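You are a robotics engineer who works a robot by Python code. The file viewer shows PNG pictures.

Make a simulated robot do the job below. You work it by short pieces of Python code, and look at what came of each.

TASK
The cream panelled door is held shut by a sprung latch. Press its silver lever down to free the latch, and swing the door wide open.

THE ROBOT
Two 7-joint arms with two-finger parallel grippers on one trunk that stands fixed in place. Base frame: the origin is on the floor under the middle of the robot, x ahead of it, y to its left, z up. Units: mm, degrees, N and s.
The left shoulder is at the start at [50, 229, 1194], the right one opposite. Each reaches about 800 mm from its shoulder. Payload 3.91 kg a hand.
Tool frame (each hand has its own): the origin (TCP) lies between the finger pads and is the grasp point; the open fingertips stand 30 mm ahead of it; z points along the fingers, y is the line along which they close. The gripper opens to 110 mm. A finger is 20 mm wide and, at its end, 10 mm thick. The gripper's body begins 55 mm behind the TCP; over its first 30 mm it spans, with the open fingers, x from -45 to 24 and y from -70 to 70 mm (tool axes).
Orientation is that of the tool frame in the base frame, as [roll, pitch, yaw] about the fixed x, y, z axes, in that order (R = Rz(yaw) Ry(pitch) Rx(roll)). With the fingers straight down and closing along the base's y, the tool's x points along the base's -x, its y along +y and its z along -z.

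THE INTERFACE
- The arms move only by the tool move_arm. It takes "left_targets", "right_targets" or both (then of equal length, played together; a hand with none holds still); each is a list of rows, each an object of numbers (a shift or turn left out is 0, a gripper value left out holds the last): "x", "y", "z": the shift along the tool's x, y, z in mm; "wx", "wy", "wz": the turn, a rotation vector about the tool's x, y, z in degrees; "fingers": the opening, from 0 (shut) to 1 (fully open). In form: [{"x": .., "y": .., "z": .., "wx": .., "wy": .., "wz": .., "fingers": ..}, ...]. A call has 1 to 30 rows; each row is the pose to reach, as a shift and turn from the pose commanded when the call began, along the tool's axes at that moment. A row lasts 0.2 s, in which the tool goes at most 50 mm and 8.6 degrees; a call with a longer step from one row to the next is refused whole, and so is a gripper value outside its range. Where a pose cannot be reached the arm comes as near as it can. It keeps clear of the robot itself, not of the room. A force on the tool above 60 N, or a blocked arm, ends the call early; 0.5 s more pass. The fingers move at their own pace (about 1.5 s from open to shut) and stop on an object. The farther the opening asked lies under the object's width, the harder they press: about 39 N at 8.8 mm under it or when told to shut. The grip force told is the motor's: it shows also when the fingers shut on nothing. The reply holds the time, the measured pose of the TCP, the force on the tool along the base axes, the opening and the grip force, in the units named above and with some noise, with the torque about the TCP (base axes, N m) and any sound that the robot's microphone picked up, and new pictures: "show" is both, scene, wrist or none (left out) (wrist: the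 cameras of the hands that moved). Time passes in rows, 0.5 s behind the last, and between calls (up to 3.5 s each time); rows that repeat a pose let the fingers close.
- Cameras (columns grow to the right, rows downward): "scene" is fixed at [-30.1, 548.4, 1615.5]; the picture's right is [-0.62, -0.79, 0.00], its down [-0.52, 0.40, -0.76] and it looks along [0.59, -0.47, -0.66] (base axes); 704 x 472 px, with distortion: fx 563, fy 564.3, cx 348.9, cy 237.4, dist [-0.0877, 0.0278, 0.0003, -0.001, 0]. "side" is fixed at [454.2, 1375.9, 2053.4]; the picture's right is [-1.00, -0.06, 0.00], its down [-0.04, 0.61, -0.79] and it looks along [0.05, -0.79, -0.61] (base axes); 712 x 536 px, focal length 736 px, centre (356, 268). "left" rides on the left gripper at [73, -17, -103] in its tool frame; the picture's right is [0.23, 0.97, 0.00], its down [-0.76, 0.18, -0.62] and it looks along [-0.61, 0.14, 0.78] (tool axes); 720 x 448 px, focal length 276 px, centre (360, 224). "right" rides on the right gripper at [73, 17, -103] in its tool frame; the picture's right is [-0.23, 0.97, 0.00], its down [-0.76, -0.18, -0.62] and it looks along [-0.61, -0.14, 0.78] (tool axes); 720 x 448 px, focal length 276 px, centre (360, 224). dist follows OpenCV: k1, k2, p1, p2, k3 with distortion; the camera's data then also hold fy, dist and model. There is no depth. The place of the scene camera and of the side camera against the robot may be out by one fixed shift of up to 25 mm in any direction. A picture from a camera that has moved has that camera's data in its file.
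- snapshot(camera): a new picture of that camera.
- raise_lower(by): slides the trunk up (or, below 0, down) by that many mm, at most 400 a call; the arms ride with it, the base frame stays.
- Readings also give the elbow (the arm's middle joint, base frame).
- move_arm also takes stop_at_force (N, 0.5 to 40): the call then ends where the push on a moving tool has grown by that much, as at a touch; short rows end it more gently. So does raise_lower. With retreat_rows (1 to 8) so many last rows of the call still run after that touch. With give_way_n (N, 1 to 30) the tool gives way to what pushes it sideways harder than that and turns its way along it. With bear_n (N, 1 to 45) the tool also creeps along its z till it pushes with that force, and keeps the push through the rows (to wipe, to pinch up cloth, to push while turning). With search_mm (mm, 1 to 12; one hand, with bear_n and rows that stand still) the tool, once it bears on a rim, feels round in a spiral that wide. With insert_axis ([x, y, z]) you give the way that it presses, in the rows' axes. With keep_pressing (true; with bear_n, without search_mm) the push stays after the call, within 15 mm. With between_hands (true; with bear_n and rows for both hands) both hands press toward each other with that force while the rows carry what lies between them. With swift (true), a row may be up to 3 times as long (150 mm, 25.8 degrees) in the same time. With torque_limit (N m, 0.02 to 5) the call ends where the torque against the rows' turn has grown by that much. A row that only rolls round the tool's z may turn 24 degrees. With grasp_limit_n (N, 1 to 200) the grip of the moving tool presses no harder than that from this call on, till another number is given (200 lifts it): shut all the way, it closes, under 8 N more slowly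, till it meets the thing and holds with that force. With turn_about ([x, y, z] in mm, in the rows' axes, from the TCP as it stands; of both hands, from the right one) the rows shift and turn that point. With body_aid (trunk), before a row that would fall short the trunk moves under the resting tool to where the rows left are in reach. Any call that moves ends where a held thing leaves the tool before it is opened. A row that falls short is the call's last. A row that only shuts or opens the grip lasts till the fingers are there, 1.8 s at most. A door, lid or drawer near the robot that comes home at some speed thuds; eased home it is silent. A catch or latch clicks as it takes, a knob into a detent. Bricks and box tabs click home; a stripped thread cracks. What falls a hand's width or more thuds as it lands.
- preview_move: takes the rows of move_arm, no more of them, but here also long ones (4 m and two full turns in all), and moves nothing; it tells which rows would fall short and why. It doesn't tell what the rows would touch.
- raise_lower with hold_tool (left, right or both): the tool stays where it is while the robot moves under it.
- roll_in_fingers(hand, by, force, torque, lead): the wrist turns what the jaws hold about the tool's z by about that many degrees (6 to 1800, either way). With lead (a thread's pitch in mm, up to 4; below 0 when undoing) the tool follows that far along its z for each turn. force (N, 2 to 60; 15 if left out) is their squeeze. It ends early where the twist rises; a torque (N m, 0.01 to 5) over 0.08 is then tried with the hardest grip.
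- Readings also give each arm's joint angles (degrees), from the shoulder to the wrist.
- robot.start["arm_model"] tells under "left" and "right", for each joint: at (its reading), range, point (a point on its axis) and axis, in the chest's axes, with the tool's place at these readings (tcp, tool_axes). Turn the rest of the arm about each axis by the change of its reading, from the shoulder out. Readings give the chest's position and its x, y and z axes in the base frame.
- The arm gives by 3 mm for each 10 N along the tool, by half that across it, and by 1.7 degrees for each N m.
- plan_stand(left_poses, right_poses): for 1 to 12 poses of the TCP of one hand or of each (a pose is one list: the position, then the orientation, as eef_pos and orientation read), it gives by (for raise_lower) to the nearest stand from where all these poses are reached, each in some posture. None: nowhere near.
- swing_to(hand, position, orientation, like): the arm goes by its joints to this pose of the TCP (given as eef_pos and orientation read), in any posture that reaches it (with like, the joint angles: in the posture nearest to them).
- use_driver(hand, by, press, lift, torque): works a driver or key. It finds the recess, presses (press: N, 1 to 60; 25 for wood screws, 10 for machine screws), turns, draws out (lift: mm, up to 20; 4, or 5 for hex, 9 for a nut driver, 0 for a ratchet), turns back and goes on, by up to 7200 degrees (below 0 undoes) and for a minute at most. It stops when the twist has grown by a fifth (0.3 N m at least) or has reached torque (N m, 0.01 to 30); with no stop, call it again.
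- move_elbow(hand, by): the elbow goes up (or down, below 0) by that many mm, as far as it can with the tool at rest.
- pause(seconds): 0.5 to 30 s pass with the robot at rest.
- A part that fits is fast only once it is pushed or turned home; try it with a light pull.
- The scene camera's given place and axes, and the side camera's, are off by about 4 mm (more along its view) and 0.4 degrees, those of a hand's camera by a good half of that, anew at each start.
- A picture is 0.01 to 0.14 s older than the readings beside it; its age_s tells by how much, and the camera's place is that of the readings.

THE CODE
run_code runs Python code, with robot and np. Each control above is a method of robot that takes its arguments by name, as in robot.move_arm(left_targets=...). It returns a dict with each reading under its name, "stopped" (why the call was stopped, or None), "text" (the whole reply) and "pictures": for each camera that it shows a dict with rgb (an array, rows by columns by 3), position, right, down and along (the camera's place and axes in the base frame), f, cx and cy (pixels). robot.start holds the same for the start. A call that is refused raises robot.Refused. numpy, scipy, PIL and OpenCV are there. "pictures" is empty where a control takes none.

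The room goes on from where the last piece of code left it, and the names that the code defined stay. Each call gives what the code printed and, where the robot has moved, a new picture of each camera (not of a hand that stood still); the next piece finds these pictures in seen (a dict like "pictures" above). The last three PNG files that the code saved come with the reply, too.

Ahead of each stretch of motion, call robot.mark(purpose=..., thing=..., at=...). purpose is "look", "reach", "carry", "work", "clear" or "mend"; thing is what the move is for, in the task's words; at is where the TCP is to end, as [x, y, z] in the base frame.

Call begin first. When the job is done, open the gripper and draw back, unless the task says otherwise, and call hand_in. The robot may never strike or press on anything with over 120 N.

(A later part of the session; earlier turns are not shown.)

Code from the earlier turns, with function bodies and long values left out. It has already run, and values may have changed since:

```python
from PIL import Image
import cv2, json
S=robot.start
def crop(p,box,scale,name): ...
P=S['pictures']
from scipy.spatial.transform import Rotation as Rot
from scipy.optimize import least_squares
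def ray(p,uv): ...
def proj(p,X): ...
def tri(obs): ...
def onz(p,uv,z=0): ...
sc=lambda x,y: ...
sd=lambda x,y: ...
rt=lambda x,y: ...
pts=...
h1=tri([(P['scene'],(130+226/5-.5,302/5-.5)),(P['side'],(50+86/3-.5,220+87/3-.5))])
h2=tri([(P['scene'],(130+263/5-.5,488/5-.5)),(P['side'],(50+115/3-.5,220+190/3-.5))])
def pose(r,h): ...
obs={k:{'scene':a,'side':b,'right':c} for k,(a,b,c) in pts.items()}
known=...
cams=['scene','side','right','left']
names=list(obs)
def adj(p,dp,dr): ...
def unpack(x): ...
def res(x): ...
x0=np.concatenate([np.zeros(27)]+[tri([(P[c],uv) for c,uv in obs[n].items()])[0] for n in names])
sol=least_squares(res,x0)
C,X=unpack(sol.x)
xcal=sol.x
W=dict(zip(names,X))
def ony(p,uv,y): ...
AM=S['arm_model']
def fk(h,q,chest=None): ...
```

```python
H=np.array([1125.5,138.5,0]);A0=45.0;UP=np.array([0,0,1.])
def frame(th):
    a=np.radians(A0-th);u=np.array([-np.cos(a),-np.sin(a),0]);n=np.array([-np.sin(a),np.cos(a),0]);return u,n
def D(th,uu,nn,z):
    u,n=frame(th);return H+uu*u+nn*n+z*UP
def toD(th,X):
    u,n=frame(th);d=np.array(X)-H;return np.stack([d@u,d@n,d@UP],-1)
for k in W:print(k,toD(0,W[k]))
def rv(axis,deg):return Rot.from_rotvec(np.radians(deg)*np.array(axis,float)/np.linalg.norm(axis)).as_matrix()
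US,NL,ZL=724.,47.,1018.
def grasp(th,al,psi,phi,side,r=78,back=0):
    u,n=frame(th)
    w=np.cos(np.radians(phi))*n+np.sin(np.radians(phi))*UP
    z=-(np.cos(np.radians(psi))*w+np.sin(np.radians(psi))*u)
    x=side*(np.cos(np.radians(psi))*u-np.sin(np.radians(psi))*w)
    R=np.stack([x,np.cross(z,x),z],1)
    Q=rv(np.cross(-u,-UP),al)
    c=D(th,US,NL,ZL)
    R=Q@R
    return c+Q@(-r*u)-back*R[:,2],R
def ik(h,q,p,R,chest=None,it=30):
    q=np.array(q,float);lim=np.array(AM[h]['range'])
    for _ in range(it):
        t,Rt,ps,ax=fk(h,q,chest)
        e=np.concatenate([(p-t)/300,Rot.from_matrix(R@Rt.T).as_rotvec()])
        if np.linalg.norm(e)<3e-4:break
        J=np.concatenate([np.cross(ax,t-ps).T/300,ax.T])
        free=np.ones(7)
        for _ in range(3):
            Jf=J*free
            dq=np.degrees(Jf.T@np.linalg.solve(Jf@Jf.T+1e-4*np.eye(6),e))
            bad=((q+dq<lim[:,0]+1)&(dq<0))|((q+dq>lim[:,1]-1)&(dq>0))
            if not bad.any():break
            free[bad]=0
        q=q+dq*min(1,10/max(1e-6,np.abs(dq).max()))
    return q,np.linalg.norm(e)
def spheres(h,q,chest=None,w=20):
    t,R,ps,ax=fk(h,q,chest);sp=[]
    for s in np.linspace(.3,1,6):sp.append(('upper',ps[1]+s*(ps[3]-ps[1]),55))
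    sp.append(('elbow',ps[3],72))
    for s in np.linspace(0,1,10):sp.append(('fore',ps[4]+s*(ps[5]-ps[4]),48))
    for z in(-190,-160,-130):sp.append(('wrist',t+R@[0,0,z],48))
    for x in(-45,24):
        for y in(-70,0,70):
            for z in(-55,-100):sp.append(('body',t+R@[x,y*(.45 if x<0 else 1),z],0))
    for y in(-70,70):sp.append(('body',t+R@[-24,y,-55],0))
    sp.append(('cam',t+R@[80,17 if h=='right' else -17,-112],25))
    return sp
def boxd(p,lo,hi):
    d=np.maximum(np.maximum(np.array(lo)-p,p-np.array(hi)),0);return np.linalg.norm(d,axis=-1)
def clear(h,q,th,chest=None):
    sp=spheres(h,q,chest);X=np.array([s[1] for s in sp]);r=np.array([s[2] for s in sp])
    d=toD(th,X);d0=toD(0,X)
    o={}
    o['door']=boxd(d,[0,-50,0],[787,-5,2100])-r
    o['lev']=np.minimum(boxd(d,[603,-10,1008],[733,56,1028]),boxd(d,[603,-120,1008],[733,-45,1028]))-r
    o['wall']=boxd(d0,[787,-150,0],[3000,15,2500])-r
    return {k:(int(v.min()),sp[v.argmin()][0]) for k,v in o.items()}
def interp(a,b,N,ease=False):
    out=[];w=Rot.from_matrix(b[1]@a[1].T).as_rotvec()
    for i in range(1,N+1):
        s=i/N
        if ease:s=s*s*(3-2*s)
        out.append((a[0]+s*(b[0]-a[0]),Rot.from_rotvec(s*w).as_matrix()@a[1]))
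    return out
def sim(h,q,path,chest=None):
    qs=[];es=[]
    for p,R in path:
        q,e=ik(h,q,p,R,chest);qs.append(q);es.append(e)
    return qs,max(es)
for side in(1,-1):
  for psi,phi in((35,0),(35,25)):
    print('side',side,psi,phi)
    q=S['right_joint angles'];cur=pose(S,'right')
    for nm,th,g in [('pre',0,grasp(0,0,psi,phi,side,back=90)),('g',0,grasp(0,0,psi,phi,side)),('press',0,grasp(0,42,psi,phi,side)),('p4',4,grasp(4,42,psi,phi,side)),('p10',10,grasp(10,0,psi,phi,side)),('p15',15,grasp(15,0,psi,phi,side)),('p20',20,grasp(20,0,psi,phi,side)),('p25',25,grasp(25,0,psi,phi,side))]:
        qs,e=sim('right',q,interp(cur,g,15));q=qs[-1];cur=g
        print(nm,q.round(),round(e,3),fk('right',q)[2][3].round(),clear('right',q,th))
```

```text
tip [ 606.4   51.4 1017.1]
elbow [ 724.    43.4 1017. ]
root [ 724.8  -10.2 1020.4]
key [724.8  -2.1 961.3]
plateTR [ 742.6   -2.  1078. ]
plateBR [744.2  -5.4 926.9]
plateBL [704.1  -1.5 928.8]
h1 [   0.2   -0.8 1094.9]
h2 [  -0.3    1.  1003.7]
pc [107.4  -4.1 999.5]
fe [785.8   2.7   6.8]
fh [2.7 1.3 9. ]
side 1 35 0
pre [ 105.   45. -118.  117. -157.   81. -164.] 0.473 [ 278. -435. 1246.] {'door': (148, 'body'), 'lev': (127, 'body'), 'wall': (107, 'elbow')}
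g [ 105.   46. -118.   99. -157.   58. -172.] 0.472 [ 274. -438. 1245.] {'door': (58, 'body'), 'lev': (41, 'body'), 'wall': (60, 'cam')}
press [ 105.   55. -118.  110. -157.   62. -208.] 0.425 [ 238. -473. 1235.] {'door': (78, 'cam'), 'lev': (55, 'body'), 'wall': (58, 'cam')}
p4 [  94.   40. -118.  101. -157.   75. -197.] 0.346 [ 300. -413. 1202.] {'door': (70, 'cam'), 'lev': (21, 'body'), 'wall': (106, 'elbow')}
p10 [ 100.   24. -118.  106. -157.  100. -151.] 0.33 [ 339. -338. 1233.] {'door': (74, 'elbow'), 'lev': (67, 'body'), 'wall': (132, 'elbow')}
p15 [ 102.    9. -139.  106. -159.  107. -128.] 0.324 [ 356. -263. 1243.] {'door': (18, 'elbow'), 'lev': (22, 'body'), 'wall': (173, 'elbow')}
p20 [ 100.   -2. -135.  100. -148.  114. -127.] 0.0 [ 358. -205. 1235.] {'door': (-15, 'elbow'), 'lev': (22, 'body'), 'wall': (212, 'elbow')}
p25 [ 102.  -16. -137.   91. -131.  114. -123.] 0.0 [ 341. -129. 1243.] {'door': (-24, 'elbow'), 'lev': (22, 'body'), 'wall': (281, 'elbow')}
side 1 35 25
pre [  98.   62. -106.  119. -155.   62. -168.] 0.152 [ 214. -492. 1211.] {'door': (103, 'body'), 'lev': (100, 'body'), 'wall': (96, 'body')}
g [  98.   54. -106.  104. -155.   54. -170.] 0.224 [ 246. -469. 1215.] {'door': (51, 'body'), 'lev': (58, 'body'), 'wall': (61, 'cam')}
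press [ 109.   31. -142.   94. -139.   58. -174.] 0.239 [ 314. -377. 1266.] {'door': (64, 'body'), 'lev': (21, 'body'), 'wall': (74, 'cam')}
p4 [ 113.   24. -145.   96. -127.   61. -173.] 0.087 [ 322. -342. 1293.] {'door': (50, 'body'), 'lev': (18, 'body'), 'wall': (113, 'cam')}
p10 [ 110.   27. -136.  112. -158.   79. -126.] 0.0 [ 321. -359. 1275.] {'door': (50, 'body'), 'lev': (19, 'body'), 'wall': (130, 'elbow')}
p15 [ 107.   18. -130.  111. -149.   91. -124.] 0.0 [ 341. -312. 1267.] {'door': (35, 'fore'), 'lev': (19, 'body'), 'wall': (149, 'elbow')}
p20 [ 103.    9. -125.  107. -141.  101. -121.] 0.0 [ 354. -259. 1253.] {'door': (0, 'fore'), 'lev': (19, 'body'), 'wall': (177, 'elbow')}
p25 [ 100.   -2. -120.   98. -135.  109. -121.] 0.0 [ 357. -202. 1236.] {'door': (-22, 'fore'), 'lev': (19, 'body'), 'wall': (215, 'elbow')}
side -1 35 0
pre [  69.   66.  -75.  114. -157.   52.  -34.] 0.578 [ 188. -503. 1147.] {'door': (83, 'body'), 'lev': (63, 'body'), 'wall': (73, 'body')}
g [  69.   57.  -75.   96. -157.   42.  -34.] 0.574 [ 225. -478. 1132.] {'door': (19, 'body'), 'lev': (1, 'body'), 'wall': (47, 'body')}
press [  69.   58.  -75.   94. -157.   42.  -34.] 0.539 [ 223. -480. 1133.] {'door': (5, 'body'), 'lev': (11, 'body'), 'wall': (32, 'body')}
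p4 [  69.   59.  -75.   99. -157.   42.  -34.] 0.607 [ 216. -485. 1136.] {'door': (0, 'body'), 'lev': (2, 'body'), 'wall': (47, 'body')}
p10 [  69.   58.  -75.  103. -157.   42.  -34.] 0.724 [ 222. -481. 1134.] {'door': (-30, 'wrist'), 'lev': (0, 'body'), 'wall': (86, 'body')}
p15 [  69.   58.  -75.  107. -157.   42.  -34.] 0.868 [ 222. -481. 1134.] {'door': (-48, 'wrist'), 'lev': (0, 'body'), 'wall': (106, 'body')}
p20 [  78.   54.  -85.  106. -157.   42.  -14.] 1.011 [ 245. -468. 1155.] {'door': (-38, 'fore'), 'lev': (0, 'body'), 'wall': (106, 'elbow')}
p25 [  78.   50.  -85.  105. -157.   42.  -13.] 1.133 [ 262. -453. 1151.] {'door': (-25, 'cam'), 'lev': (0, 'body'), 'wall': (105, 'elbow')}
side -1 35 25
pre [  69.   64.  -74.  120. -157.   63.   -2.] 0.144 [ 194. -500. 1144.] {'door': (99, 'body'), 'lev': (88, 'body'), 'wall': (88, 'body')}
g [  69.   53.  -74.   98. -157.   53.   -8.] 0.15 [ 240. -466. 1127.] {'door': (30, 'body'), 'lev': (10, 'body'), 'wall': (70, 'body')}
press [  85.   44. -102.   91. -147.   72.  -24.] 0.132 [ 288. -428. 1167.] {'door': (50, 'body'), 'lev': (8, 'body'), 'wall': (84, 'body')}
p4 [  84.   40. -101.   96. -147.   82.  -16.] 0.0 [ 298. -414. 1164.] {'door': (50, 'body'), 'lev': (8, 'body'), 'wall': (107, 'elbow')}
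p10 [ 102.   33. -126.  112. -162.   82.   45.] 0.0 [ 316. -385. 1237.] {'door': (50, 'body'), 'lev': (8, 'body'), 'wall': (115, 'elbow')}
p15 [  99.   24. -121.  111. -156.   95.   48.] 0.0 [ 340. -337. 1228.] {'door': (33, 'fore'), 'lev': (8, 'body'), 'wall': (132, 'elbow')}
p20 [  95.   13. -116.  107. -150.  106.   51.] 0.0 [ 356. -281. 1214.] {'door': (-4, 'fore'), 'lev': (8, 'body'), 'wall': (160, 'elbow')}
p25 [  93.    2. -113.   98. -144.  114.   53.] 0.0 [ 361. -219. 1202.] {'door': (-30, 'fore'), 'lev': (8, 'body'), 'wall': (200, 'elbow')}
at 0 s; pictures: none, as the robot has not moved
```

```python
def Rx(a):return rv([1,0,0],a)
def Ry(a):return rv([0,1,0],a)
def Rz(a):return rv([0,0,1],a)
wrap=lambda a:(np.array(a)+180)%360-180
def aik(h,p,R,sw,cz=1193.6):
    # sw: 0 elbow down, 90 outward, 180 up
    s=1 if h=='left' else -1
    Sh=np.array([50.8,.4+229*s,cz]);Wp=p-190*R[:,2];d=Wp-Sh;L=np.linalg.norm(d)
    a,b=np.hypot(310,20),np.hypot(300,20)
    if L>=a+b or L<50:return []
    e=d/L;dn=-UP+e*e[2];dn/=np.linalg.norm(dn);out=np.cross(e,dn)*s
    v=np.cos(np.radians(sw))*dn+np.sin(np.radians(sw))*out
    A=np.arccos((a*a+L*L-b*b)/(2*a*L))+np.arctan2(20,310);B=np.arccos((b*b+L*L-a*a)/(2*b*L))+np.arctan2(20,300)
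    ua=np.cos(A)*e+np.sin(A)*v;xa=np.sin(A)*e-np.cos(A)*v
    R3=np.stack([xa,np.cross(-ua,xa),-ua],1);q4=np.degrees(A+B)
    e1=Rot.from_matrix(R3).as_euler('YXZ',degrees=True)
    R4=R3@Ry(-q4);e2=Rot.from_matrix(R4.T@R@np.diag([-1,1,-1])).as_euler('ZYZ',degrees=True)
    o=[]
    for f in(e1,wrap([e1[0]+180,180-e1[1],e1[2]+180])):
        for g in(e2,wrap([e2[0]+180,-e2[1],e2[2]+180])):
            o.append(np.array([-f[0],s*f[1],s*f[2],q4,s*g[0],-g[1],s*g[2]]))
    return o
def margin(h,q):
    lim=np.array(AM[h]['range']);return min((q-lim[:,0]).min(),(lim[:,1]-q).min())
for side in(1,-1):
  for psi,phi in((35,0),):
   for sw in(15,40):
    print('side',side,psi,phi,'sw',sw)
    for nm,th,g in [('pre',0,grasp(0,0,psi,phi,side,back=90)),('g',0,grasp(0,0,psi,phi,side)),('press',0,grasp(0,42,psi,phi,side)),('p4',4,grasp(4,42,psi,phi,side)),('p10',10,grasp(10,0,psi,phi,side)),('p15',15,grasp(15,0,psi,phi,side)),('p20',20,grasp(20,0,psi,phi,side)),('p25',25,grasp(25,0,psi,phi,side))]:
        so=aik('right',*g,sw);q=so[1]
        print(nm,so[1].round(),so[0][4:].round(),round(np.linalg.norm(fk('right',q)[0]-g[0])),fk('right',q)[2][3].round(),clear('right',q,th))
```

```text
side 1 35 0 sw 15
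pre [  4.  13.  -7. 116. 153.  36. 126.] [-27. -36. -54.] 0 [  93. -294.  893.] {'door': (151, 'cam'), 'lev': (97, 'body'), 'wall': (126, 'cam')}
g [ 19.  12.  -7.  97. 155.  30. 126.] [-25. -30. -54.] 0 [ 169. -291.  913.] {'door': (72, 'cam'), 'lev': (22, 'body'), 'wall': (53, 'cam')}
press [ 22.  12.  -8.  98. 165.  57.  83.] [-15. -57. -97.] 0 [ 182. -290.  919.] {'door': (72, 'cam'), 'lev': (23, 'body'), 'wall': (53, 'cam')}
p4 [ 19.  10. -14. 103. 155.  64.  92.] [-25. -64. -88.] 0 [ 169. -278.  910.] {'door': (72, 'cam'), 'lev': (23, 'body'), 'wall': (108, 'cam')}
p10 [ 15.   8. -25. 107. 126.  55. 147.] [-54. -55. -33.] 0 [ 149. -263.  901.] {'door': (72, 'cam'), 'lev': (22, 'body'), 'wall': (189, 'cam')}
p15 [ 17.   4. -36. 106. 116.  68. 151.] [-64. -68. -29.] 0 [ 157. -241.  902.] {'door': (72, 'cam'), 'lev': (22, 'body'), 'wall': (257, 'cam')}
p20 [ 20.  -1. -45. 100. 109.  81. 155.] [-71. -81. -25.] 0 [ 172. -208.  908.] {'door': (72, 'cam'), 'lev': (22, 'body'), 'wall': (324, 'cam')}
p25 [ 24.  -9. -52.  91. 104.  92. 158.] [-76. -92. -22.] 0 [ 187. -165.  922.] {'door': (72, 'cam'), 'lev': (22, 'body'), 'wall': (361, 'elbow')}
side 1 35 0 sw 40
pre [ 10.  33. -23. 116. 145.  47. 154.] [-35. -47. -26.] 0 [ 115. -390.  936.] {'door': (151, 'cam'), 'lev': (97, 'body'), 'wall': (126, 'cam')}
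g [ 25.  30. -26.  97. 147.  40. 155.] [-33. -40. -25.] 0 [ 182. -375.  953.] {'door': (72, 'cam'), 'lev': (22, 'body'), 'wall': (53, 'cam')}
press [ 28.  30. -27.  98. 170.  61. 105.] [-10. -61. -75.] 0 [ 194. -374.  959.] {'door': (72, 'cam'), 'lev': (23, 'body'), 'wall': (53, 'cam')}
p4 [ 27.  28. -33. 103. 163.  71. 112.] [-17. -71. -68.] 0 [ 193. -364.  952.] {'door': (72, 'cam'), 'lev': (23, 'body'), 'wall': (108, 'cam')}
p10 [ 27.  24. -44. 107. 134.  71. 161.] [-46. -71. -19.] 0 [ 194. -343.  942.] {'door': (72, 'cam'), 'lev': (22, 'body'), 'wall': (189, 'cam')}
p15 [ 31.  18. -55. 106. 129.  86. 163.] [-51. -86. -17.] 0 [ 216. -310.  943.] {'door': (72, 'cam'), 'lev': (22, 'body'), 'wall': (238, 'elbow')}
p20 [ 36.  10. -63. 100. 125.  98. 163.] [-55. -98. -17.] 0 [ 238. -265.  949.] {'door': (72, 'cam'), 'lev': (22, 'body'), 'wall': (255, 'elbow')}
p25 [ 40.  -0. -69.  91. 123. 108. 165.] [ -57. -108.  -15.] 0 [ 254. -209.  959.] {'door': (48, 'fore'), 'lev': (22, 'body'), 'wall': (283, 'elbow')}
side -1 35 0 sw 15
pre [  4.  13.  -7. 116. 153.  36. -54.] [-27. -36. 126.] 0 [  93. -294.  893.] {'door': (144, 'body'), 'lev': (90, 'body'), 'wall': (126, 'body')}
g [ 19.  12.  -7.  97. 155.  30. -54.] [-25. -30. 126.] 0 [ 169. -291.  913.] {'door': (71, 'body'), 'lev': (10, 'body'), 'wall': (88, 'body')}
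press [ 22.  12.  -8.  98. 165.  57. -97.] [-15. -57.  83.] 0 [ 182. -290.  919.] {'door': (71, 'body'), 'lev': (10, 'body'), 'wall': (70, 'body')}
p4 [ 19.  10. -14. 103. 155.  64. -88.] [-25. -64.  92.] 0 [ 169. -278.  910.] {'door': (71, 'body'), 'lev': (10, 'body'), 'wall': (116, 'body')}
p10 [ 15.   8. -25. 107. 126.  55. -33.] [-54. -55. 147.] 0 [ 149. -263.  901.] {'door': (71, 'body'), 'lev': (10, 'body'), 'wall': (198, 'body')}
p15 [ 17.   4. -36. 106. 116.  68. -29.] [-64. -68. 151.] 0 [ 157. -241.  902.] {'door': (71, 'body'), 'lev': (10, 'body'), 'wall': (260, 'body')}
p20 [ 20.  -1. -45. 100. 109.  81. -25.] [-71. -81. 155.] 0 [ 172. -208.  908.] {'door': (71, 'body'), 'lev': (10, 'body'), 'wall': (322, 'body')}
p25 [ 24.  -9. -52.  91. 104.  92. -22.] [-76. -92. 158.] 0 [ 187. -165.  922.] {'door': (71, 'body'), 'lev': (10, 'body'), 'wall': (361, 'elbow')}
side -1 35 0 sw 40
pre [ 10.  33. -23. 116. 145.  47. -26.] [-35. -47. 154.] 0 [ 115. -390.  936.] {'door': (144, 'body'), 'lev': (90, 'body'), 'wall': (126, 'body')}
g [ 25.  30. -26.  97. 147.  40. -25.] [-33. -40. 155.] 0 [ 182. -375.  953.] {'door': (71, 'body'), 'lev': (10, 'body'), 'wall': (88, 'body')}
press [ 28.  30. -27.  98. 170.  61. -75.] [-10. -61. 105.] 0 [ 194. -374.  959.] {'door': (71, 'body'), 'lev': (10, 'body'), 'wall': (70, 'body')}
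p4 [ 27.  28. -33. 103. 163.  71. -68.] [-17. -71. 112.] 0 [ 193. -364.  952.] {'door': (71, 'body'), 'lev': (10, 'body'), 'wall': (116, 'body')}
p10 [ 27.  24. -44. 107. 134.  71. -19.] [-46. -71. 161.] 0 [ 194. -343.  942.] {'door': (71, 'body'), 'lev': (10, 'body'), 'wall': (198, 'body')}
p15 [ 31.  18. -55. 106. 129.  86. -17.] [-51. -86. 163.] 0 [ 216. -310.  943.] {'door': (71, 'body'), 'lev': (10, 'body'), 'wall': (238, 'elbow')}
p20 [ 36.  10. -63. 100. 125.  98. -17.] [-55. -98. 163.] 0 [ 238. -265.  949.] {'door': (71, 'body'), 'lev': (10, 'body'), 'wall': (255, 'elbow')}
p25 [ 40.  -0. -69.  91. 123. 108. -15.] [ -57. -108.  165.] 0 [ 254. -209.  959.] {'door': (48, 'fore'), 'lev': (10, 'body'), 'wall': (283, 'elbow')}
at 0 s; pictures: none, as the robot has not moved
```

```python
def rows(cur,path,f=None):
    p0,R0=cur;out=[]
    for i,(p,R) in enumerate(path):
        d=R0.T@(p-p0);w=np.degrees(Rot.from_matrix(R0.T@R).as_rotvec())
        r=dict(zip(['x','y','z','wx','wy','wz'],map(float,[*d,*w])))
        if f is not None:r['fingers']=float(f[i] if hasattr(f,'__len__') else f)
        out.append(r)
    return out
eul=lambda R:[float(a) for a in Rot.from_matrix(R).as_euler('xyz',degrees=True)]
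q0=np.array(S['right_joint angles'])
for back,sw in((100,30),(100,45)):
    pre=grasp(0,0,35,0,1,back=back);q1=aik('right',*pre,sw)[0];print(q1.round(),pre[0])
    for s in np.linspace(0,1,11):
        q=q0+s*(q1-q0);t,R,ps,_=fk('right',q);print(round(s,1),t.round(),R[:,2].round(2),clear('right',q,0))
def Rh(yaw,pitch=0):
    # level hand, fingers close vertically, camera on the right
    return Rz(yaw)@Ry(pitch)@np.array([[0,0,1],[-1,0,0],[0,-1,0]],float)
def Rd(yaw,tilt):
    return Rz(yaw)@Ry(-tilt)@np.diag([-1.,1,-1])
print('right push')
for th,yaw in((22,60),(30,58),(40,58),(50,60),(60,65),(65,68),(68,70)):
    R=Rh(yaw);p=D(th,735,-55,1110)-30*R[:,2]
    for sw in(45,75):
        so=aik('right',p,R,sw)
        if so:
            q=so[0];print(th,sw,p.round(),q.round(),so[1][4:].round(),fk('right',q)[2][3].round(),clear('right',q,th))
print('left')
q=S['left_joint angles'];cur=pose(S,'left')
Rw=Rd(55,35)
seq=[(60,(np.array([270,470,1170.]),Rw)),(60,(np.array([320,320,1170.]),Rw))]+[(th,(D(th,735,-58,1130)-30*Rw[:,2],Rw)) for th in(60,70,80,90)]
for th,g in seq:
    qs,e=sim('left',q,interp(cur,g,15));q=qs[-1];cur=g
    print(th,g[0].round(),q.round(),round(e,3),fk('left',q)[2][3].round(),clear('left',q,th))
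Lw=seq[0][1]
print(robot.preview_move(left_targets=rows(pose(S,'left'),interp(pose(S,'left'),Lw,12,True),0))['text'])
```

```text
[  5.  25. -16. 118. -34. -43. -36.] [ 537.  -267.7 1018. ]
0.0 [ 500.  -84. 1159.] [-0.  0. -1.] {'door': (180, 'elbow'), 'lev': (247, 'body'), 'wall': (142, 'elbow')}
0.1 [ 485.  -18. 1128.] [-0.1  0.3 -0.9] {'door': (174, 'elbow'), 'lev': (215, 'elbow'), 'wall': (136, 'elbow')}
0.2 [ 468.   37. 1124.] [-0.1  0.7 -0.7] {'door': (175, 'elbow'), 'lev': (189, 'elbow'), 'wall': (136, 'elbow')}
0.3 [ 459.   71. 1141.] [-0.1  0.9 -0.5] {'door': (183, 'elbow'), 'lev': (176, 'fore'), 'wall': (141, 'elbow')}
0.4 [ 464.   79. 1169.] [-0.1  1.  -0.1] {'door': (198, 'elbow'), 'lev': (168, 'fore'), 'wall': (151, 'elbow')}
0.5 [ 485.   61. 1192.] [0.1 1.  0.2] {'door': (212, 'fore'), 'lev': (170, 'fore'), 'wall': (166, 'elbow')}
0.6 [ 515.   18. 1199.] [0.3 0.8 0.4] {'door': (226, 'fore'), 'lev': (175, 'fore'), 'wall': (185, 'elbow')}
0.7 [ 545.  -44. 1183.] [0.6 0.6 0.5] {'door': (207, 'cam'), 'lev': (178, 'fore'), 'wall': (208, 'elbow')}
0.8 [ 564. -117. 1144.] [0.8 0.4 0.4] {'door': (167, 'cam'), 'lev': (127, 'body'), 'wall': (163, 'cam')}
0.9 [ 564. -194. 1086.] [1.  0.1 0.2] {'door': (149, 'cam'), 'lev': (98, 'body'), 'wall': (130, 'cam')}
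1.0 [ 537. -268. 1018.] [ 1.  -0.2 -0. ] {'door': (160, 'cam'), 'lev': (106, 'body'), 'wall': (134, 'cam')}
[ 10.  37. -27. 118. -37. -51. -21.] [ 537.  -267.7 1018. ]
0.0 [ 500.  -84. 1159.] [-0.  0. -1.] {'door': (180, 'elbow'), 'lev': (247, 'body'), 'wall': (142, 'elbow')}
0.1 [ 492.  -26. 1126.] [-0.1  0.3 -0.9] {'door': (174, 'elbow'), 'lev': (218, 'elbow'), 'wall': (134, 'elbow')}
0.2 [ 482.   21. 1117.] [-0.1  0.7 -0.8] {'door': (174, 'elbow'), 'lev': (194, 'elbow'), 'wall': (130, 'elbow')}
0.3 [ 478.   51. 1128.] [-0.1  0.9 -0.5] {'door': (181, 'fore'), 'lev': (174, 'fore'), 'wall': (132, 'elbow')}
0.4 [ 487.   58. 1147.] [ 0.   1.  -0.2] {'door': (187, 'fore'), 'lev': (163, 'fore'), 'wall': (138, 'elbow')}
0.5 [ 506.   40. 1163.] [0.2 1.  0.1] {'door': (198, 'fore'), 'lev': (160, 'fore'), 'wall': (148, 'elbow')}
0.6 [ 532.    1. 1167.] [0.4 0.9 0.3] {'door': (209, 'fore'), 'lev': (162, 'fore'), 'wall': (162, 'elbow')}
0.7 [ 555.  -56. 1153.] [0.7 0.7 0.4] {'door': (192, 'cam'), 'lev': (157, 'body'), 'wall': (179, 'elbow')}
0.8 [ 569. -125. 1121.] [0.9 0.4 0.3] {'door': (158, 'cam'), 'lev': (113, 'body'), 'wall': (153, 'cam')}
0.9 [ 564. -197. 1073.] [1.  0.1 0.2] {'door': (145, 'cam'), 'lev': (94, 'cam'), 'wall': (126, 'cam')}
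1.0 [ 537. -268. 1018.] [ 1.  -0.2  0. ] {'door': (160, 'cam'), 'lev': (106, 'body'), 'wall': (134, 'cam')}
right push
22 45 [ 455. -225. 1110.] [   7.   45.    6.  116.  115.  -51. -142.] [-65.  51.  38.] [  96. -449.  980.] {'door': (47, 'body'), 'lev': (57, 'body'), 'wall': (70, 'cam')}
22 75 [ 455. -225. 1110.] [  10.   70.  -14.  116.  152.  -32. -169.] [-28.  32.  11.] [  89. -518. 1088.] {'door': (47, 'body'), 'lev': (57, 'body'), 'wall': (70, 'cam')}
30 45 [ 414. -130. 1110.] [   5.   42.   -6.  132.   89.  -37. -121.] [-91.  37.  59.] [  92. -436.  966.] {'door': (50, 'body'), 'lev': (50, 'body'), 'wall': (169, 'cam')}
30 75 [ 414. -130. 1110.] [  21.   68.  -32.  132.  114.  -10. -135.] [-66.  10.  45.] [ 111. -512. 1082.] {'door': (50, 'body'), 'lev': (50, 'body'), 'wall': (169, 'cam')}
40 45 [ 382.   -6. 1110.] [ 23.  36. -39. 139.  35. -33. -76.] [-145.   33.  104.] [ 165. -402.  962.] {'door': (57, 'body'), 'lev': (40, 'body'), 'wall': (210, 'elbow')}
40 75 [ 382.   -6. 1110.] [ 55.  52. -74. 139.  -8. -25. -17.] [172.  25. 163.] [ 224. -460. 1080.] {'door': (57, 'body'), 'lev': (39, 'body'), 'wall': (127, 'elbow')}
50 45 [ 374.  122. 1110.] [ 40.  18. -63. 128.   6. -40. -52.] [-174.   40.  128.] [ 251. -307.  969.] {'door': (67, 'body'), 'lev': (29, 'body'), 'wall': (216, 'elbow')}
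50 75 [ 374.  122. 1110.] [ 67.  25. -88. 128. -13. -42. -10.] [167.  42. 170.] [ 319. -339. 1083.] {'door': (67, 'body'), 'lev': (29, 'body'), 'wall': (145, 'elbow')}
60 45 [ 389.  248. 1110.] [ 48.  -2. -70. 104.   5. -34. -50.] [-175.   34.  130.] [ 286. -200.  993.] {'door': (81, 'body'), 'lev': (25, 'body'), 'wall': (267, 'elbow')}
60 75 [ 389.  248. 1110.] [ 71.   2. -89. 104. -12. -36.  -8.] [168.  36. 172.] [ 345. -222. 1093.] {'door': (81, 'body'), 'lev': (25, 'body'), 'wall': (210, 'elbow')}
65 45 [ 405.  310. 1110.] [ 52. -12. -70.  88.   9. -27. -54.] [-171.   27.  126.] [ 291. -147. 1014.] {'door': (88, 'body'), 'lev': (23, 'body'), 'wall': (301, 'elbow')}
65 75 [ 405.  310. 1110.] [ 72.  -8. -89.  88. -12. -27.  -7.] [168.  27. 173.] [ 341. -166. 1101.] {'door': (88, 'body'), 'lev': (23, 'body'), 'wall': (253, 'elbow')}
68 45 [ 417.  347. 1110.] [ 54. -18. -69.  76.  16. -21. -61.] [-164.   21.  119.] [ 290. -115. 1031.] {'door': (88, 'body'), 'lev': (22, 'body'), 'wall': (325, 'elbow')}
68 75 [ 417.  347. 1110.] [ 73. -14. -88.  76. -13. -20.  -5.] [167.  20. 175.] [ 333. -132. 1107.] {'door': (88, 'body'), 'lev': (22, 'body'), 'wall': (284, 'elbow')}
left
60 [ 270.  470. 1170.] [ 58. 120. -34. 138.  86. -90.  81.] 0.0 [ -65.  502. 1286.] {'door': (83, 'body'), 'lev': (217, 'body'), 'wall': (812, 'cam')}
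60 [ 320.  320. 1170.] [ -4. 128.  31. 140. 100. -89. 116.] 0.0 [  84.  467. 1391.] {'door': (6, 'body'), 'lev': (178, 'body'), 'wall': (655, 'cam')}
60 [ 391.  259. 1155.] [-23. 146.  39. 127. 101. -80. 123.] 0.0 [ 167.  393. 1430.] {'door': (8, 'body'), 'lev': (159, 'body'), 'wall': (570, 'cam')}
70 [ 425.  382. 1155.] [-17. 129.  24. 120.  88. -80. 103.] 0.0 [ 127.  467. 1379.] {'door': (14, 'body'), 'lev': (158, 'body'), 'wall': (676, 'cam')}
80 [ 480.  498. 1155.] [-21. 122.  20.  99.  84. -73.  82.] 0.0 [ 130.  488. 1347.] {'door': (19, 'body'), 'lev': (157, 'body'), 'wall': (776, 'cam')}
90 [ 555.  603. 1155.] [-42. 128.  27.  64.  95. -63.  58.] 0.0 [ 196.  469. 1328.] {'door': (14, 'body'), 'lev': (157, 'body'), 'wall': (792, 'upper')}
every row is in reach
at 0 s; pictures: scene, side
```

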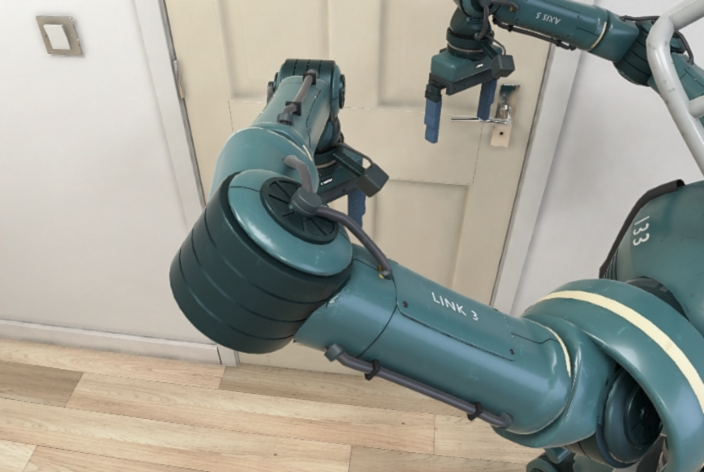

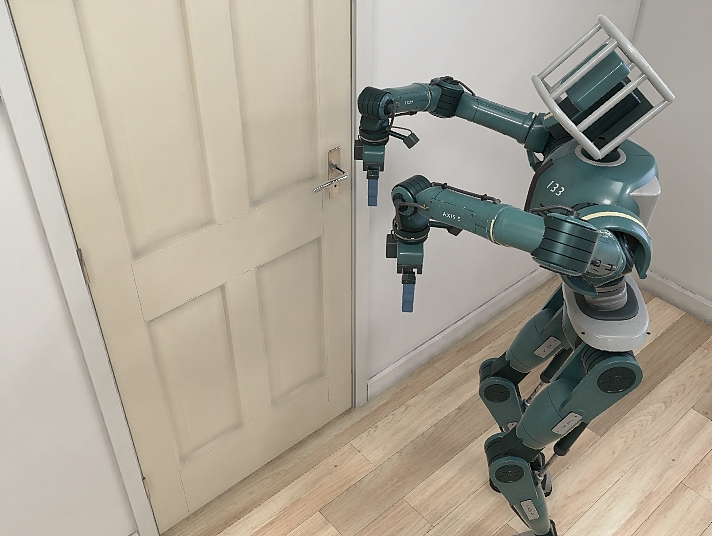

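```python
Lw=(np.array([280,470,1200.]),Rd(55,40))
lp=interp(pose(S,'left'),Lw,13,True)
qs,e=sim('left',S['left_joint angles'],lp)
cl=[clear('left',qs[-1],th)['door'][0] for th in range(40,72,4)];print(qs[-1].round(),e,cl)
pv=robot.preview_move(left_targets=rows(pose(S,'left'),lp,0))['text'];print(pv)
assert 'every row' in pv and min(cl)>50
robot.mark(purpose='clear',thing="cream panelled door's swing",at=Lw[0].tolist())
r=robot.move_arm(left_targets=rows(pose(S,'left'),lp,0));print(r['text'])
assert not r['stopped']
pre=grasp(0,0,35,0,1,back=95);q1=aik('right',*pre,38)[0]
robot.mark(purpose='reach',thing='silver lever',at=grasp(0,0,35,0,1)[0].tolist())
r=robot.swing_to(hand='right',position=pre[0].tolist(),orientation=eul(pre[1]),like=q1.tolist());print(r['text'])
```

```text
[ 58. 115. -27. 137.  83. -98.  81.] 0.00023530709147626935 [284, 233, 186, 143, 100, 75, 58, 56]
every row is in reach
time: 4.0
left_eef_pos: [279.5, 470.1, 1199.8]
left_orientation: [-179.9, 40.0, -124.9]
left_force: [0.0, 0.6, -0.4]
left_ft_torque: [-0.02, 0.0, -0.01]
left_width: 0.0
left_grip_force: 28.6
left_joint angles: [57.9, 115.0, -27.1, 136.9, 83.4, -97.4, 80.8]
left_elbow: [-46.9, 513.7, 1272.0]
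right_eef_pos: [498.1, -84.3, 1160.4]
right_orientation: [-179.9, 0.0, 180.0]
right_force: [-0.2, -0.3, 0.7]
right_ft_torque: [0.02, 0.01, 0.0]
right_width: 110.0
right_grip_force: 0.0
right_joint angles: [101.7, 21.1, -78.5, 78.9, -82.0, 107.3, -119.9]
right_elbow: [340.8, -322.9, 1257.2]
left joints allow a turn about the tool's z of: [250.0, -90.0]
trunk travel left (down, up): [-414.0, 89.0]
chest position: [0.7, 0.4, 1193.3]
chest axes: [[1.0, 0.0, 0.0002], [0.0, 1.0, 0.0], [-0.0002, 0.0, 1.0]]
time: 8.2
left_eef_pos: [279.9, 470.0, 1199.7]
left_orientation: [-180.0, 40.0, -125.0]
left_force: [-1.2, 0.0, -0.3]
left_ft_torque: [-0.03, -0.02, -0.02]
left_width: 0.0
left_grip_force: 27.6
left_joint angles: [57.8, 114.9, -27.0, 136.9, 83.4, -97.5, 80.8]
left_elbow: [-45.0, 514.5, 1274.2]
right_eef_pos: [541.1, -267.8, 1018.0]
right_orientation: [-89.9, 0.1, -100.0]
right_force: [0.0, 0.7, -1.0]
right_ft_torque: [0.0, -0.04, 0.02]
right_width: 110.0
right_grip_force: 0.1
right_joint angles: [24.1, 49.5, -46.0, 117.1, -36.6, -60.0, -4.9]
right_elbow: [149.5, -455.2, 1007.0]
trunk travel left (down, up): [-414.0, 89.0]
chest position: [0.8, 0.4, 1193.1]
chest axes: [[1.0, 0.0, 0.0], [0.0, 1.0, 0.0], [0.0, 0.0, 1.0]]
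at 8 s; pictures: scene, right, left, side
```

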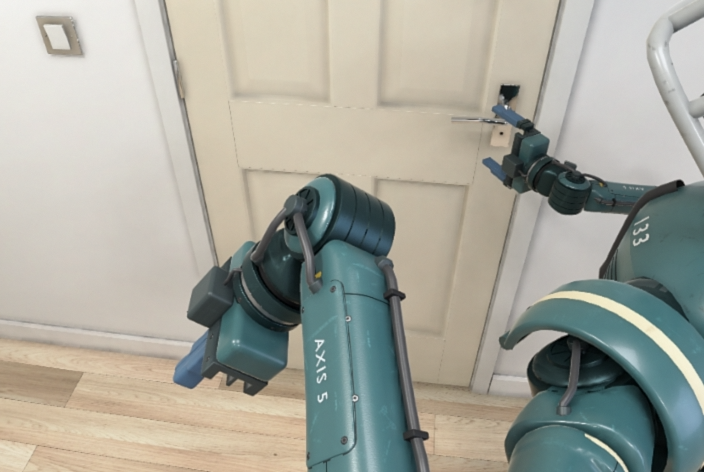

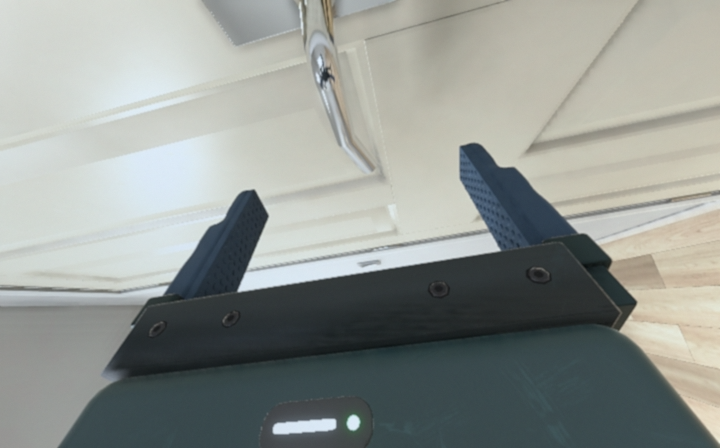

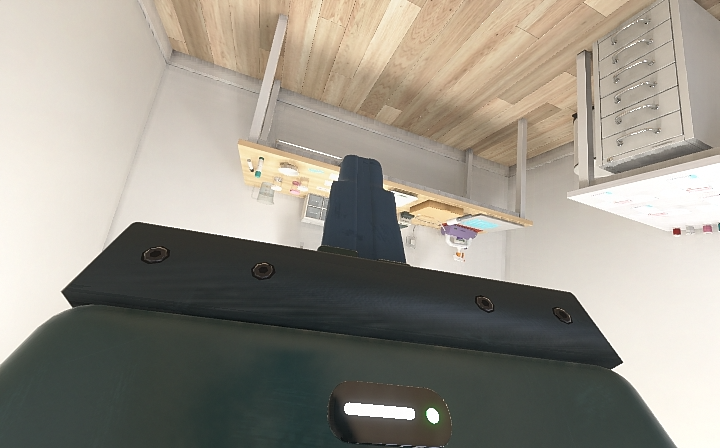

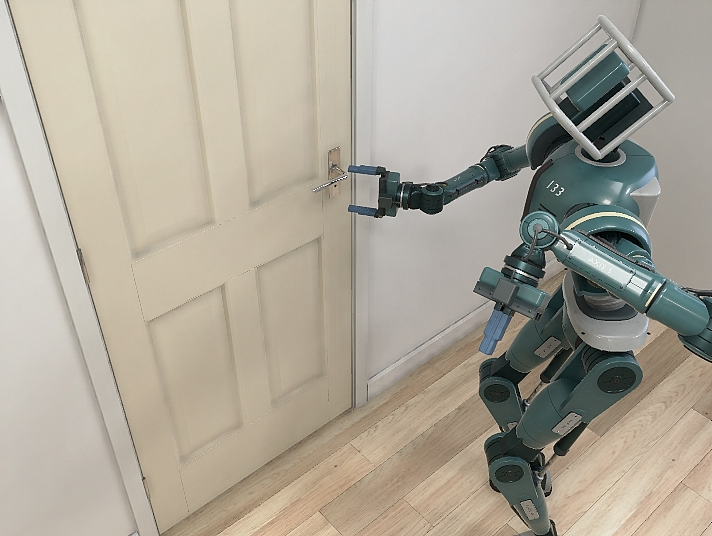

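```python
P1=dict(seen);r1=r
pr=adj(P1['right'],np.zeros(3),np.zeros(3));print(pr['position'])
def over(p,Xs,box,scale,name):
    im=np.array(Image.fromarray(p['rgb']).crop(box).resize(((box[2]-box[0])*scale,(box[3]-box[1])*scale),Image.BICUBIC))
    for X in Xs:
        uv=(proj(p,X)+.5-np.array(box[:2]))*scale
        if np.abs(uv).max()<1e4: cv2.circle(im,(int(uv[0]),int(uv[1])),3,(255,0,0),-1)
    Image.fromarray(im).save(name)
def cal(c,p):
    q=dict(C[c]);q['rgb']=p['rgb'];return q
Xs=[D(0,uu,NL,ZL) for uu in(724,704,684,664,644,624,606)]+[W[k] for k in W]+[D(0,704,-2,1078)]
over(pr,Xs,(200,0,440,290),4,'a.png')
over(cal('scene',P1['scene']),Xs,(440,70,540,160),10,'b.png')
over(cal('side',P1['side']),Xs,(300,135,380,220),11,'c.png')
```

```text
[ 426.2 -321.5 1000.1]
at 8 s; pictures: a.png, b.png, c.png
```

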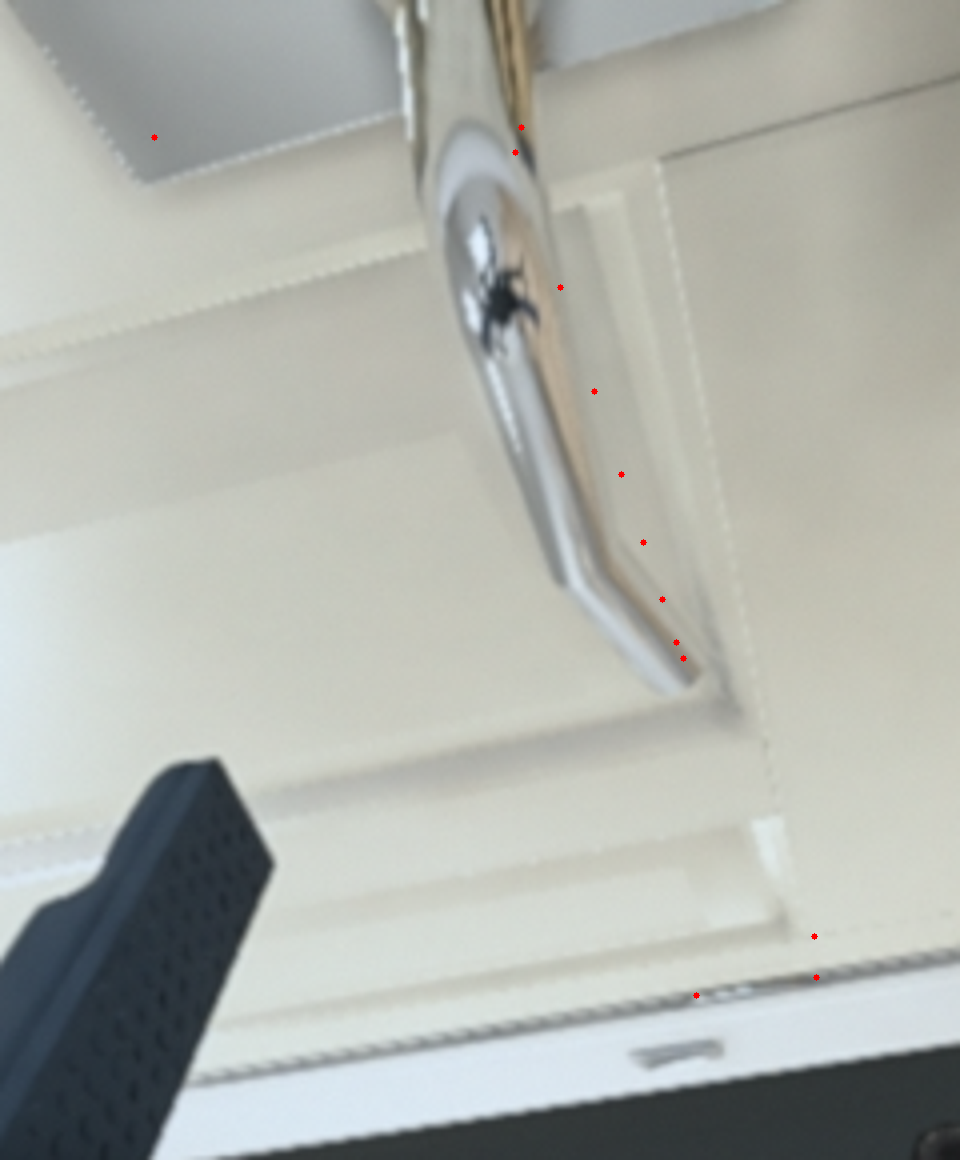

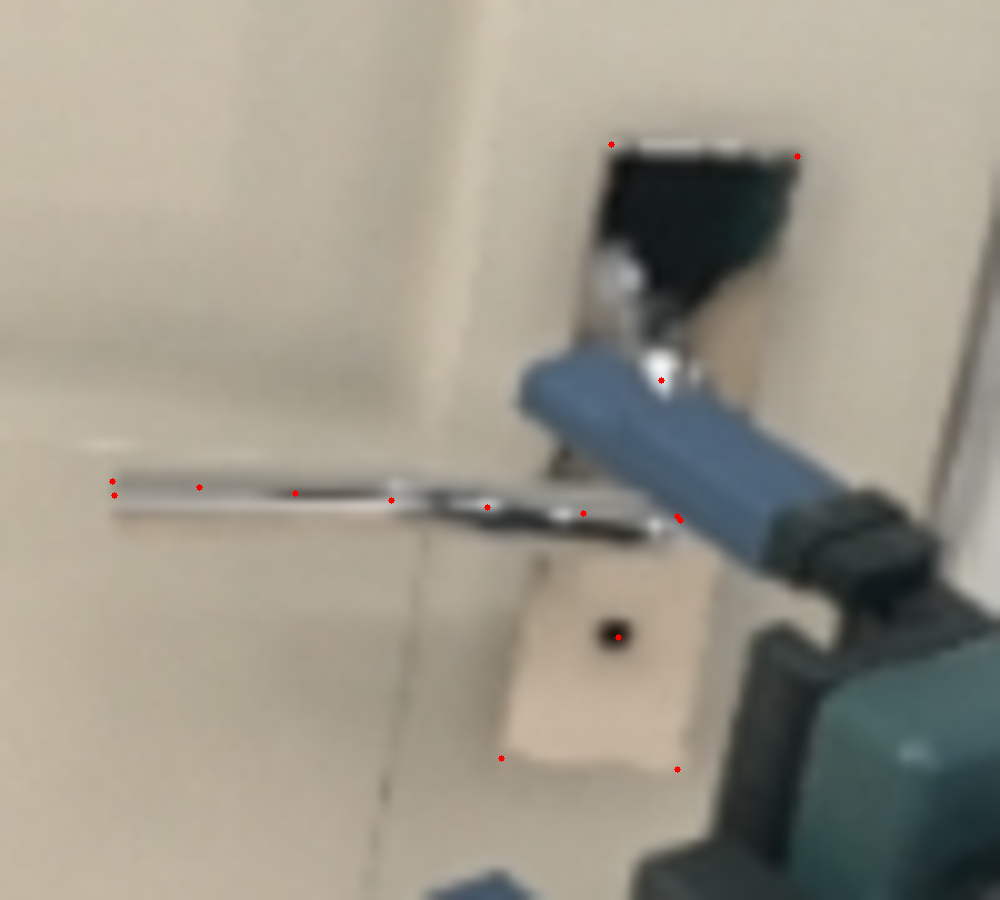

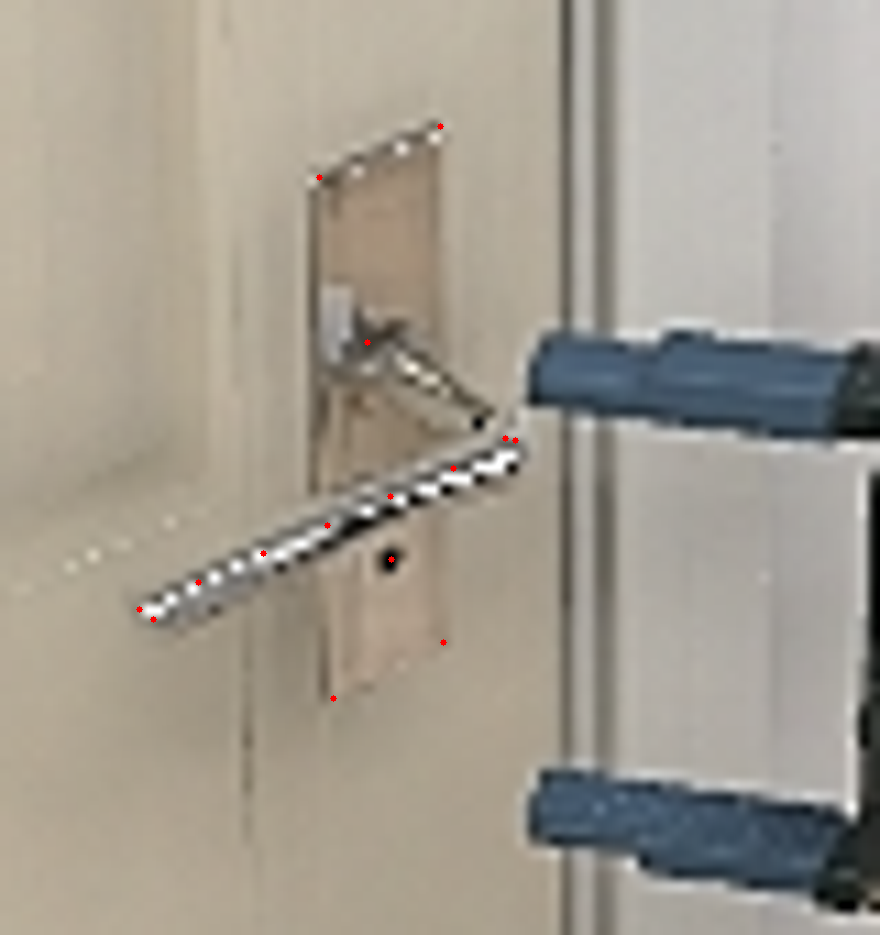

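```python
ra=lambda x,y:(200+x/4-.5,y/4-.5)
sb=lambda x,y:(440+x/10-.5,70+y/10-.5)
sC=lambda x,y:(300+x/11-.5,135+y/11-.5)
obs['tip']['r1']=ra(682,683);obs['tip']['scene']=sb(114,495);obs['tip']['side']=sC(152,618)
obs['plateTL']={'r1':ra(141,183),'scene':sb(610,146),'side':sC(312,180)}
obs['plateTR']['scene']=sb(800,155);obs['plateTR']['side']=sC(440,127)
obs['h1']['r1']=ra(692,997);obs['h2']['r1']=ra(815,980)
names=list(obs)
def unpack(x):
    sh=x[:3];C={}
    for i,c in enumerate(cams):
        C[c]=adj(P[c],x[3+6*i:6+6*i]+(sh if i<2 else 0),x[6+6*i:9+6*i])
    Q=pose(r1,'right')[1]@pose(S,'right')[1].T
    C['r1']=adj(P1['right'],Q@x[15:18],Q@x[18:21])
    return C,x[27:].reshape(-1,3)
C,_=unpack(xcal)
x0=np.concatenate([xcal[:27]]+[tri([(C[c],uv) for c,uv in obs[n].items()])[0] for n in names])
sol=least_squares(res,x0,loss='soft_l1');C,X=unpack(sol.x);W=dict(zip(names,X))
print(sol.cost,sol.x[:27])
for n in names:print(n,toD(0,W[n]),{c:(proj(C[c],W[n])-uv).round(1) for c,uv in obs[n].items()})
def onn(p,uv,nn,th=0):
    o,d=ray(p,uv);u,n=frame(th);return toD(th,o+d*(nn-(o-H)@n)/(d@n))
for nn in(48,52,55):
    print('n',nn)
    for a,b in (((430,260),(555,230)),((478,375),(575,350)),((520,490),(600,465)),((560,585),(620,550)),((660,693),(703,670))):
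        print(onn(C['r1'],ra(*a),nn),onn(C['r1'],ra(*b),nn))
    print('scene',[onn(C['scene'],sb(*a),nn) for a in((114,495),(400,497),(640,518))])
    print('right0',[onn(C['right'],rt(*a),nn) for a in((400,245),(520,287),(800,385),(858,400))])
print('neck',[onn(C['r1'],ra(*a),32) for a in((395,0),(530,0))])
```

```text
13.981526140349462 [ -0.4   2.3 -16.1  -0.2   0.8  -0.7   0.2   0.1   0.2   0.2  -0.7   0.2
   0.    0.1  -0.1  -0.5   0.8  -1.4   0.    0.    0.1   0.   -0.3   0.1
  -0.1  -0.   -0. ]
tip [ 606.4   55.3 1017.5] {'scene': array([-0. ,  0.4]), 'side': array([0.3, 0.4]), 'right': array([ 0.5, -0.1]), 'r1': array([-0.6, -0.3])}
elbow [ 723.4   47.3 1018. ] {'scene': array([ 0.3, -0.4]), 'side': array([-0.4, -0.3]), 'right': array([ 0.2, -0.4])}
root [ 724.6   -6.9 1020.6] {'scene': array([0.9, 0. ]), 'side': array([0.2, 1.1]), 'right': array([0.2, 0.5])}
key [724.4   1.6 962.3] {'scene': array([0.5, 0.4]), 'side': array([0.3, 0. ]), 'right': array([0.2, 0.5])}
plateTR [ 742.1    1.7 1078. ] {'scene': array([-0.2,  0.4]), 'side': array([0. , 0.3]), 'right': array([-0.2,  0.2])}
plateBR [743.6  -1.5 928.2] {'scene': array([-0.3, -0.2]), 'side': array([-0.4, -0.2]), 'right': array([-0.1, -0.5])}
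plateBL [703.8   2.1 929.9] {'scene': array([-0.4,  0.2]), 'side': array([ 0.1, -0.1]), 'right': array([-0.2,  0. ])}
h1 [   2.5   -0.9 1094.9] {'scene': array([ 0.1, -0.5]), 'side': array([0.1, 0.2]), 'r1': array([0.3, 0.1])}
h2 [   1.9    0.8 1003. ] {'scene': array([-0.1,  0.8]), 'side': array([-0.1, -0.5]), 'r1': array([-0.1, -0. ])}
pc [109.4  -3.6 999.4] {'scene': array([ 0. , -0.1]), 'side': array([0. , 0.1])}
fe [786.2   4.4   7. ] {'side': array([-0.3, -0.6]), 'right': array([ 1.1, -0.9]), 'left': array([-0.7,  0.3])}
fh [4.  2.1 9.2] {'side': array([0.6, 1.8]), 'right': array([-0.7, -0.1]), 'left': array([-2. , -0.3]), 'scene': array([-0.8, -0.9])}
plateTL [ 702.6    3.7 1079.8] {'r1': array([ 0.1, -0. ]), 'scene': array([-0.2, -0.4]), 'side': array([ 0.9, -0.2])}
n 48
[ 715.    48.  1031.2] [ 714.5   48.  1015.1]
[ 695.1   48.  1031.8] [ 695.1   48.  1017.4]
[ 669.1   48.  1033.4] [ 670.5   48.  1019.5]
[ 640.2   48.  1034.3] [ 646.9   48.  1021.2]
[ 589.2   48.  1023.8] [ 595.8   48.  1012.7]
scene [array([ 606.9,   48. , 1014.4]), array([ 665.8,   48. , 1018.5]), array([ 715.7,   48. , 1017.5])]
right0 [array([ 717. ,   48. , 1016.3]), array([ 690.2,   48. , 1015.6]), array([ 621.2,   48. , 1014.1]), array([ 606.2,   48. , 1012.1])]
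n 52
[ 718.5   52.  1030.2] [ 718.    52.  1014.6]
[ 699.2   52.  1030.7] [ 699.3   52.  1016.8]
[ 674.1   52.  1032.3] [ 675.5   52.  1018.8]
[ 646.2   52.  1033.1] [ 652.6   52.  1020.4]
[ 596.8   52.  1023. ] [ 603.3   52.  1012.3]
scene [array([ 606.6,   52. , 1016.6]), array([ 665.3,   52. , 1020.7]), array([ 714.9,   52. , 1019.6])]
right0 [array([ 716. ,   52. , 1019.5]), array([ 689.5,   52. , 1018.9]), array([ 621.5,   52. , 1017.3]), array([ 606.6,   52. , 1015.3])]
n 55
[ 721.1   55.  1029.4] [ 720.6   55.  1014.2]
[ 702.3   55.  1029.9] [ 702.4   55.  1016.4]
[ 677.9   55.  1031.4] [ 679.2   55.  1018.3]
[ 650.7   55.  1032.3] [ 656.9   55.  1019.9]
[ 602.6   55.  1022.4] [ 608.9   55.  1012. ]
scene [array([ 606.4,   55. , 1018.3]), array([ 664.9,   55. , 1022.3]), array([ 714.4,   55. , 1021.3])]
right0 [array([ 715.2,   55. , 1021.9]), array([ 689. ,   55. , 1021.3]), array([ 621.7,   55. , 1019.8]), array([ 607. ,   55. , 1017.8])]
neck [array([ 734.3,   32. , 1026.7]), array([ 730.2,   32. , 1012.1])]
at 8 s; pictures: none, as the robot has not moved
```

```python
US,NL,ZL=724.,56.5,1021.
PSI=35
def G(th,al,back=0,r=86):
    u,n=frame(th);ax=np.cross(u,UP)
    _,R=grasp(th,al+9.5,PSI,0,1)
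    return D(th,US,NL,ZL)+rv(ax,al)@(-r*u+2*UP)-back*R[:,2],R
print(np.cross(frame(0)[0],UP),frame(0)[1])
cmdR=pre
q=r1['right_joint angles'];cur=pre
for nm,th,g in [('g',0,G(0,0)),('press',0,G(0,40)),('p4',4,G(4,40)),('p10',10,G(10,0)),('p15',15,G(15,0)),('p18',18,G(18,0)),('p20',20,G(20,0)),('p22',22,G(22,0)),('p25',25,G(25,0))]:
    qs,e=sim('right',q,interp(cur,g,15));q=qs[-1];cur=g
    print(nm,g[0].round(),q.round(),round(e,3),fk('right',q)[2][3].round(),clear('right',q,th))
```

```text
[-0.7  0.7  0. ] [-0.7  0.7  0. ]
g [ 634. -273. 1023.] [ 40.  42. -50.  99. -22. -53. -20.] 0.0 [ 214. -426. 1018.] {'door': (82, 'cam'), 'lev': (31, 'body'), 'wall': (64, 'cam')}
press [ 621. -286.  967.] [ 50.  44. -62.  97.   1. -70. -56.] 0.0 [ 240. -429. 1050.] {'door': (82, 'cam'), 'lev': (31, 'body'), 'wall': (68, 'cam')}
p4 [ 593. -250.  967.] [ 49.  39. -63. 102.  -3. -82. -53.] 0.0 [ 247. -411. 1037.] {'door': (82, 'cam'), 'lev': (31, 'body'), 'wall': (120, 'cam')}
p10 [ 570. -181. 1023.] [ 42.  31. -61. 108. -32. -84. -20.] 0.0 [ 242. -371.  995.] {'door': (82, 'cam'), 'lev': (31, 'body'), 'wall': (177, 'elbow')}
p15 [ 545. -132. 1023.] [ 42.  20. -64. 106. -38. -96. -22.] 0.0 [ 256. -320.  979.] {'door': (82, 'cam'), 'lev': (31, 'body'), 'wall': (203, 'elbow')}
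p18 [ 531. -101. 1023.] [  42.   14.  -66.  103.  -42. -102.  -23.] 0.0 [ 263. -286.  974.] {'door': (75, 'fore'), 'lev': (31, 'body'), 'wall': (223, 'elbow')}
p20 [ 523.  -80. 1023.] [  43.   10.  -67.  100.  -44. -105.  -23.] 0.0 [ 266. -262.  972.] {'door': (63, 'fore'), 'lev': (31, 'body'), 'wall': (237, 'elbow')}
p22 [ 516.  -59. 1023.] [  43.    5.  -68.   97.  -46. -108.  -23.] 0.0 [ 269. -237.  973.] {'door': (51, 'fore'), 'lev': (31, 'body'), 'wall': (253, 'elbow')}
p25 [ 507.  -27. 1023.] [  44.   -2.  -70.   90.  -49. -112.  -22.] 0.0 [ 271. -199.  976.] {'door': (37, 'fore'), 'lev': (31, 'body'), 'wall': (278, 'elbow')}
at 8 s; pictures: none, as the robot has not moved
```

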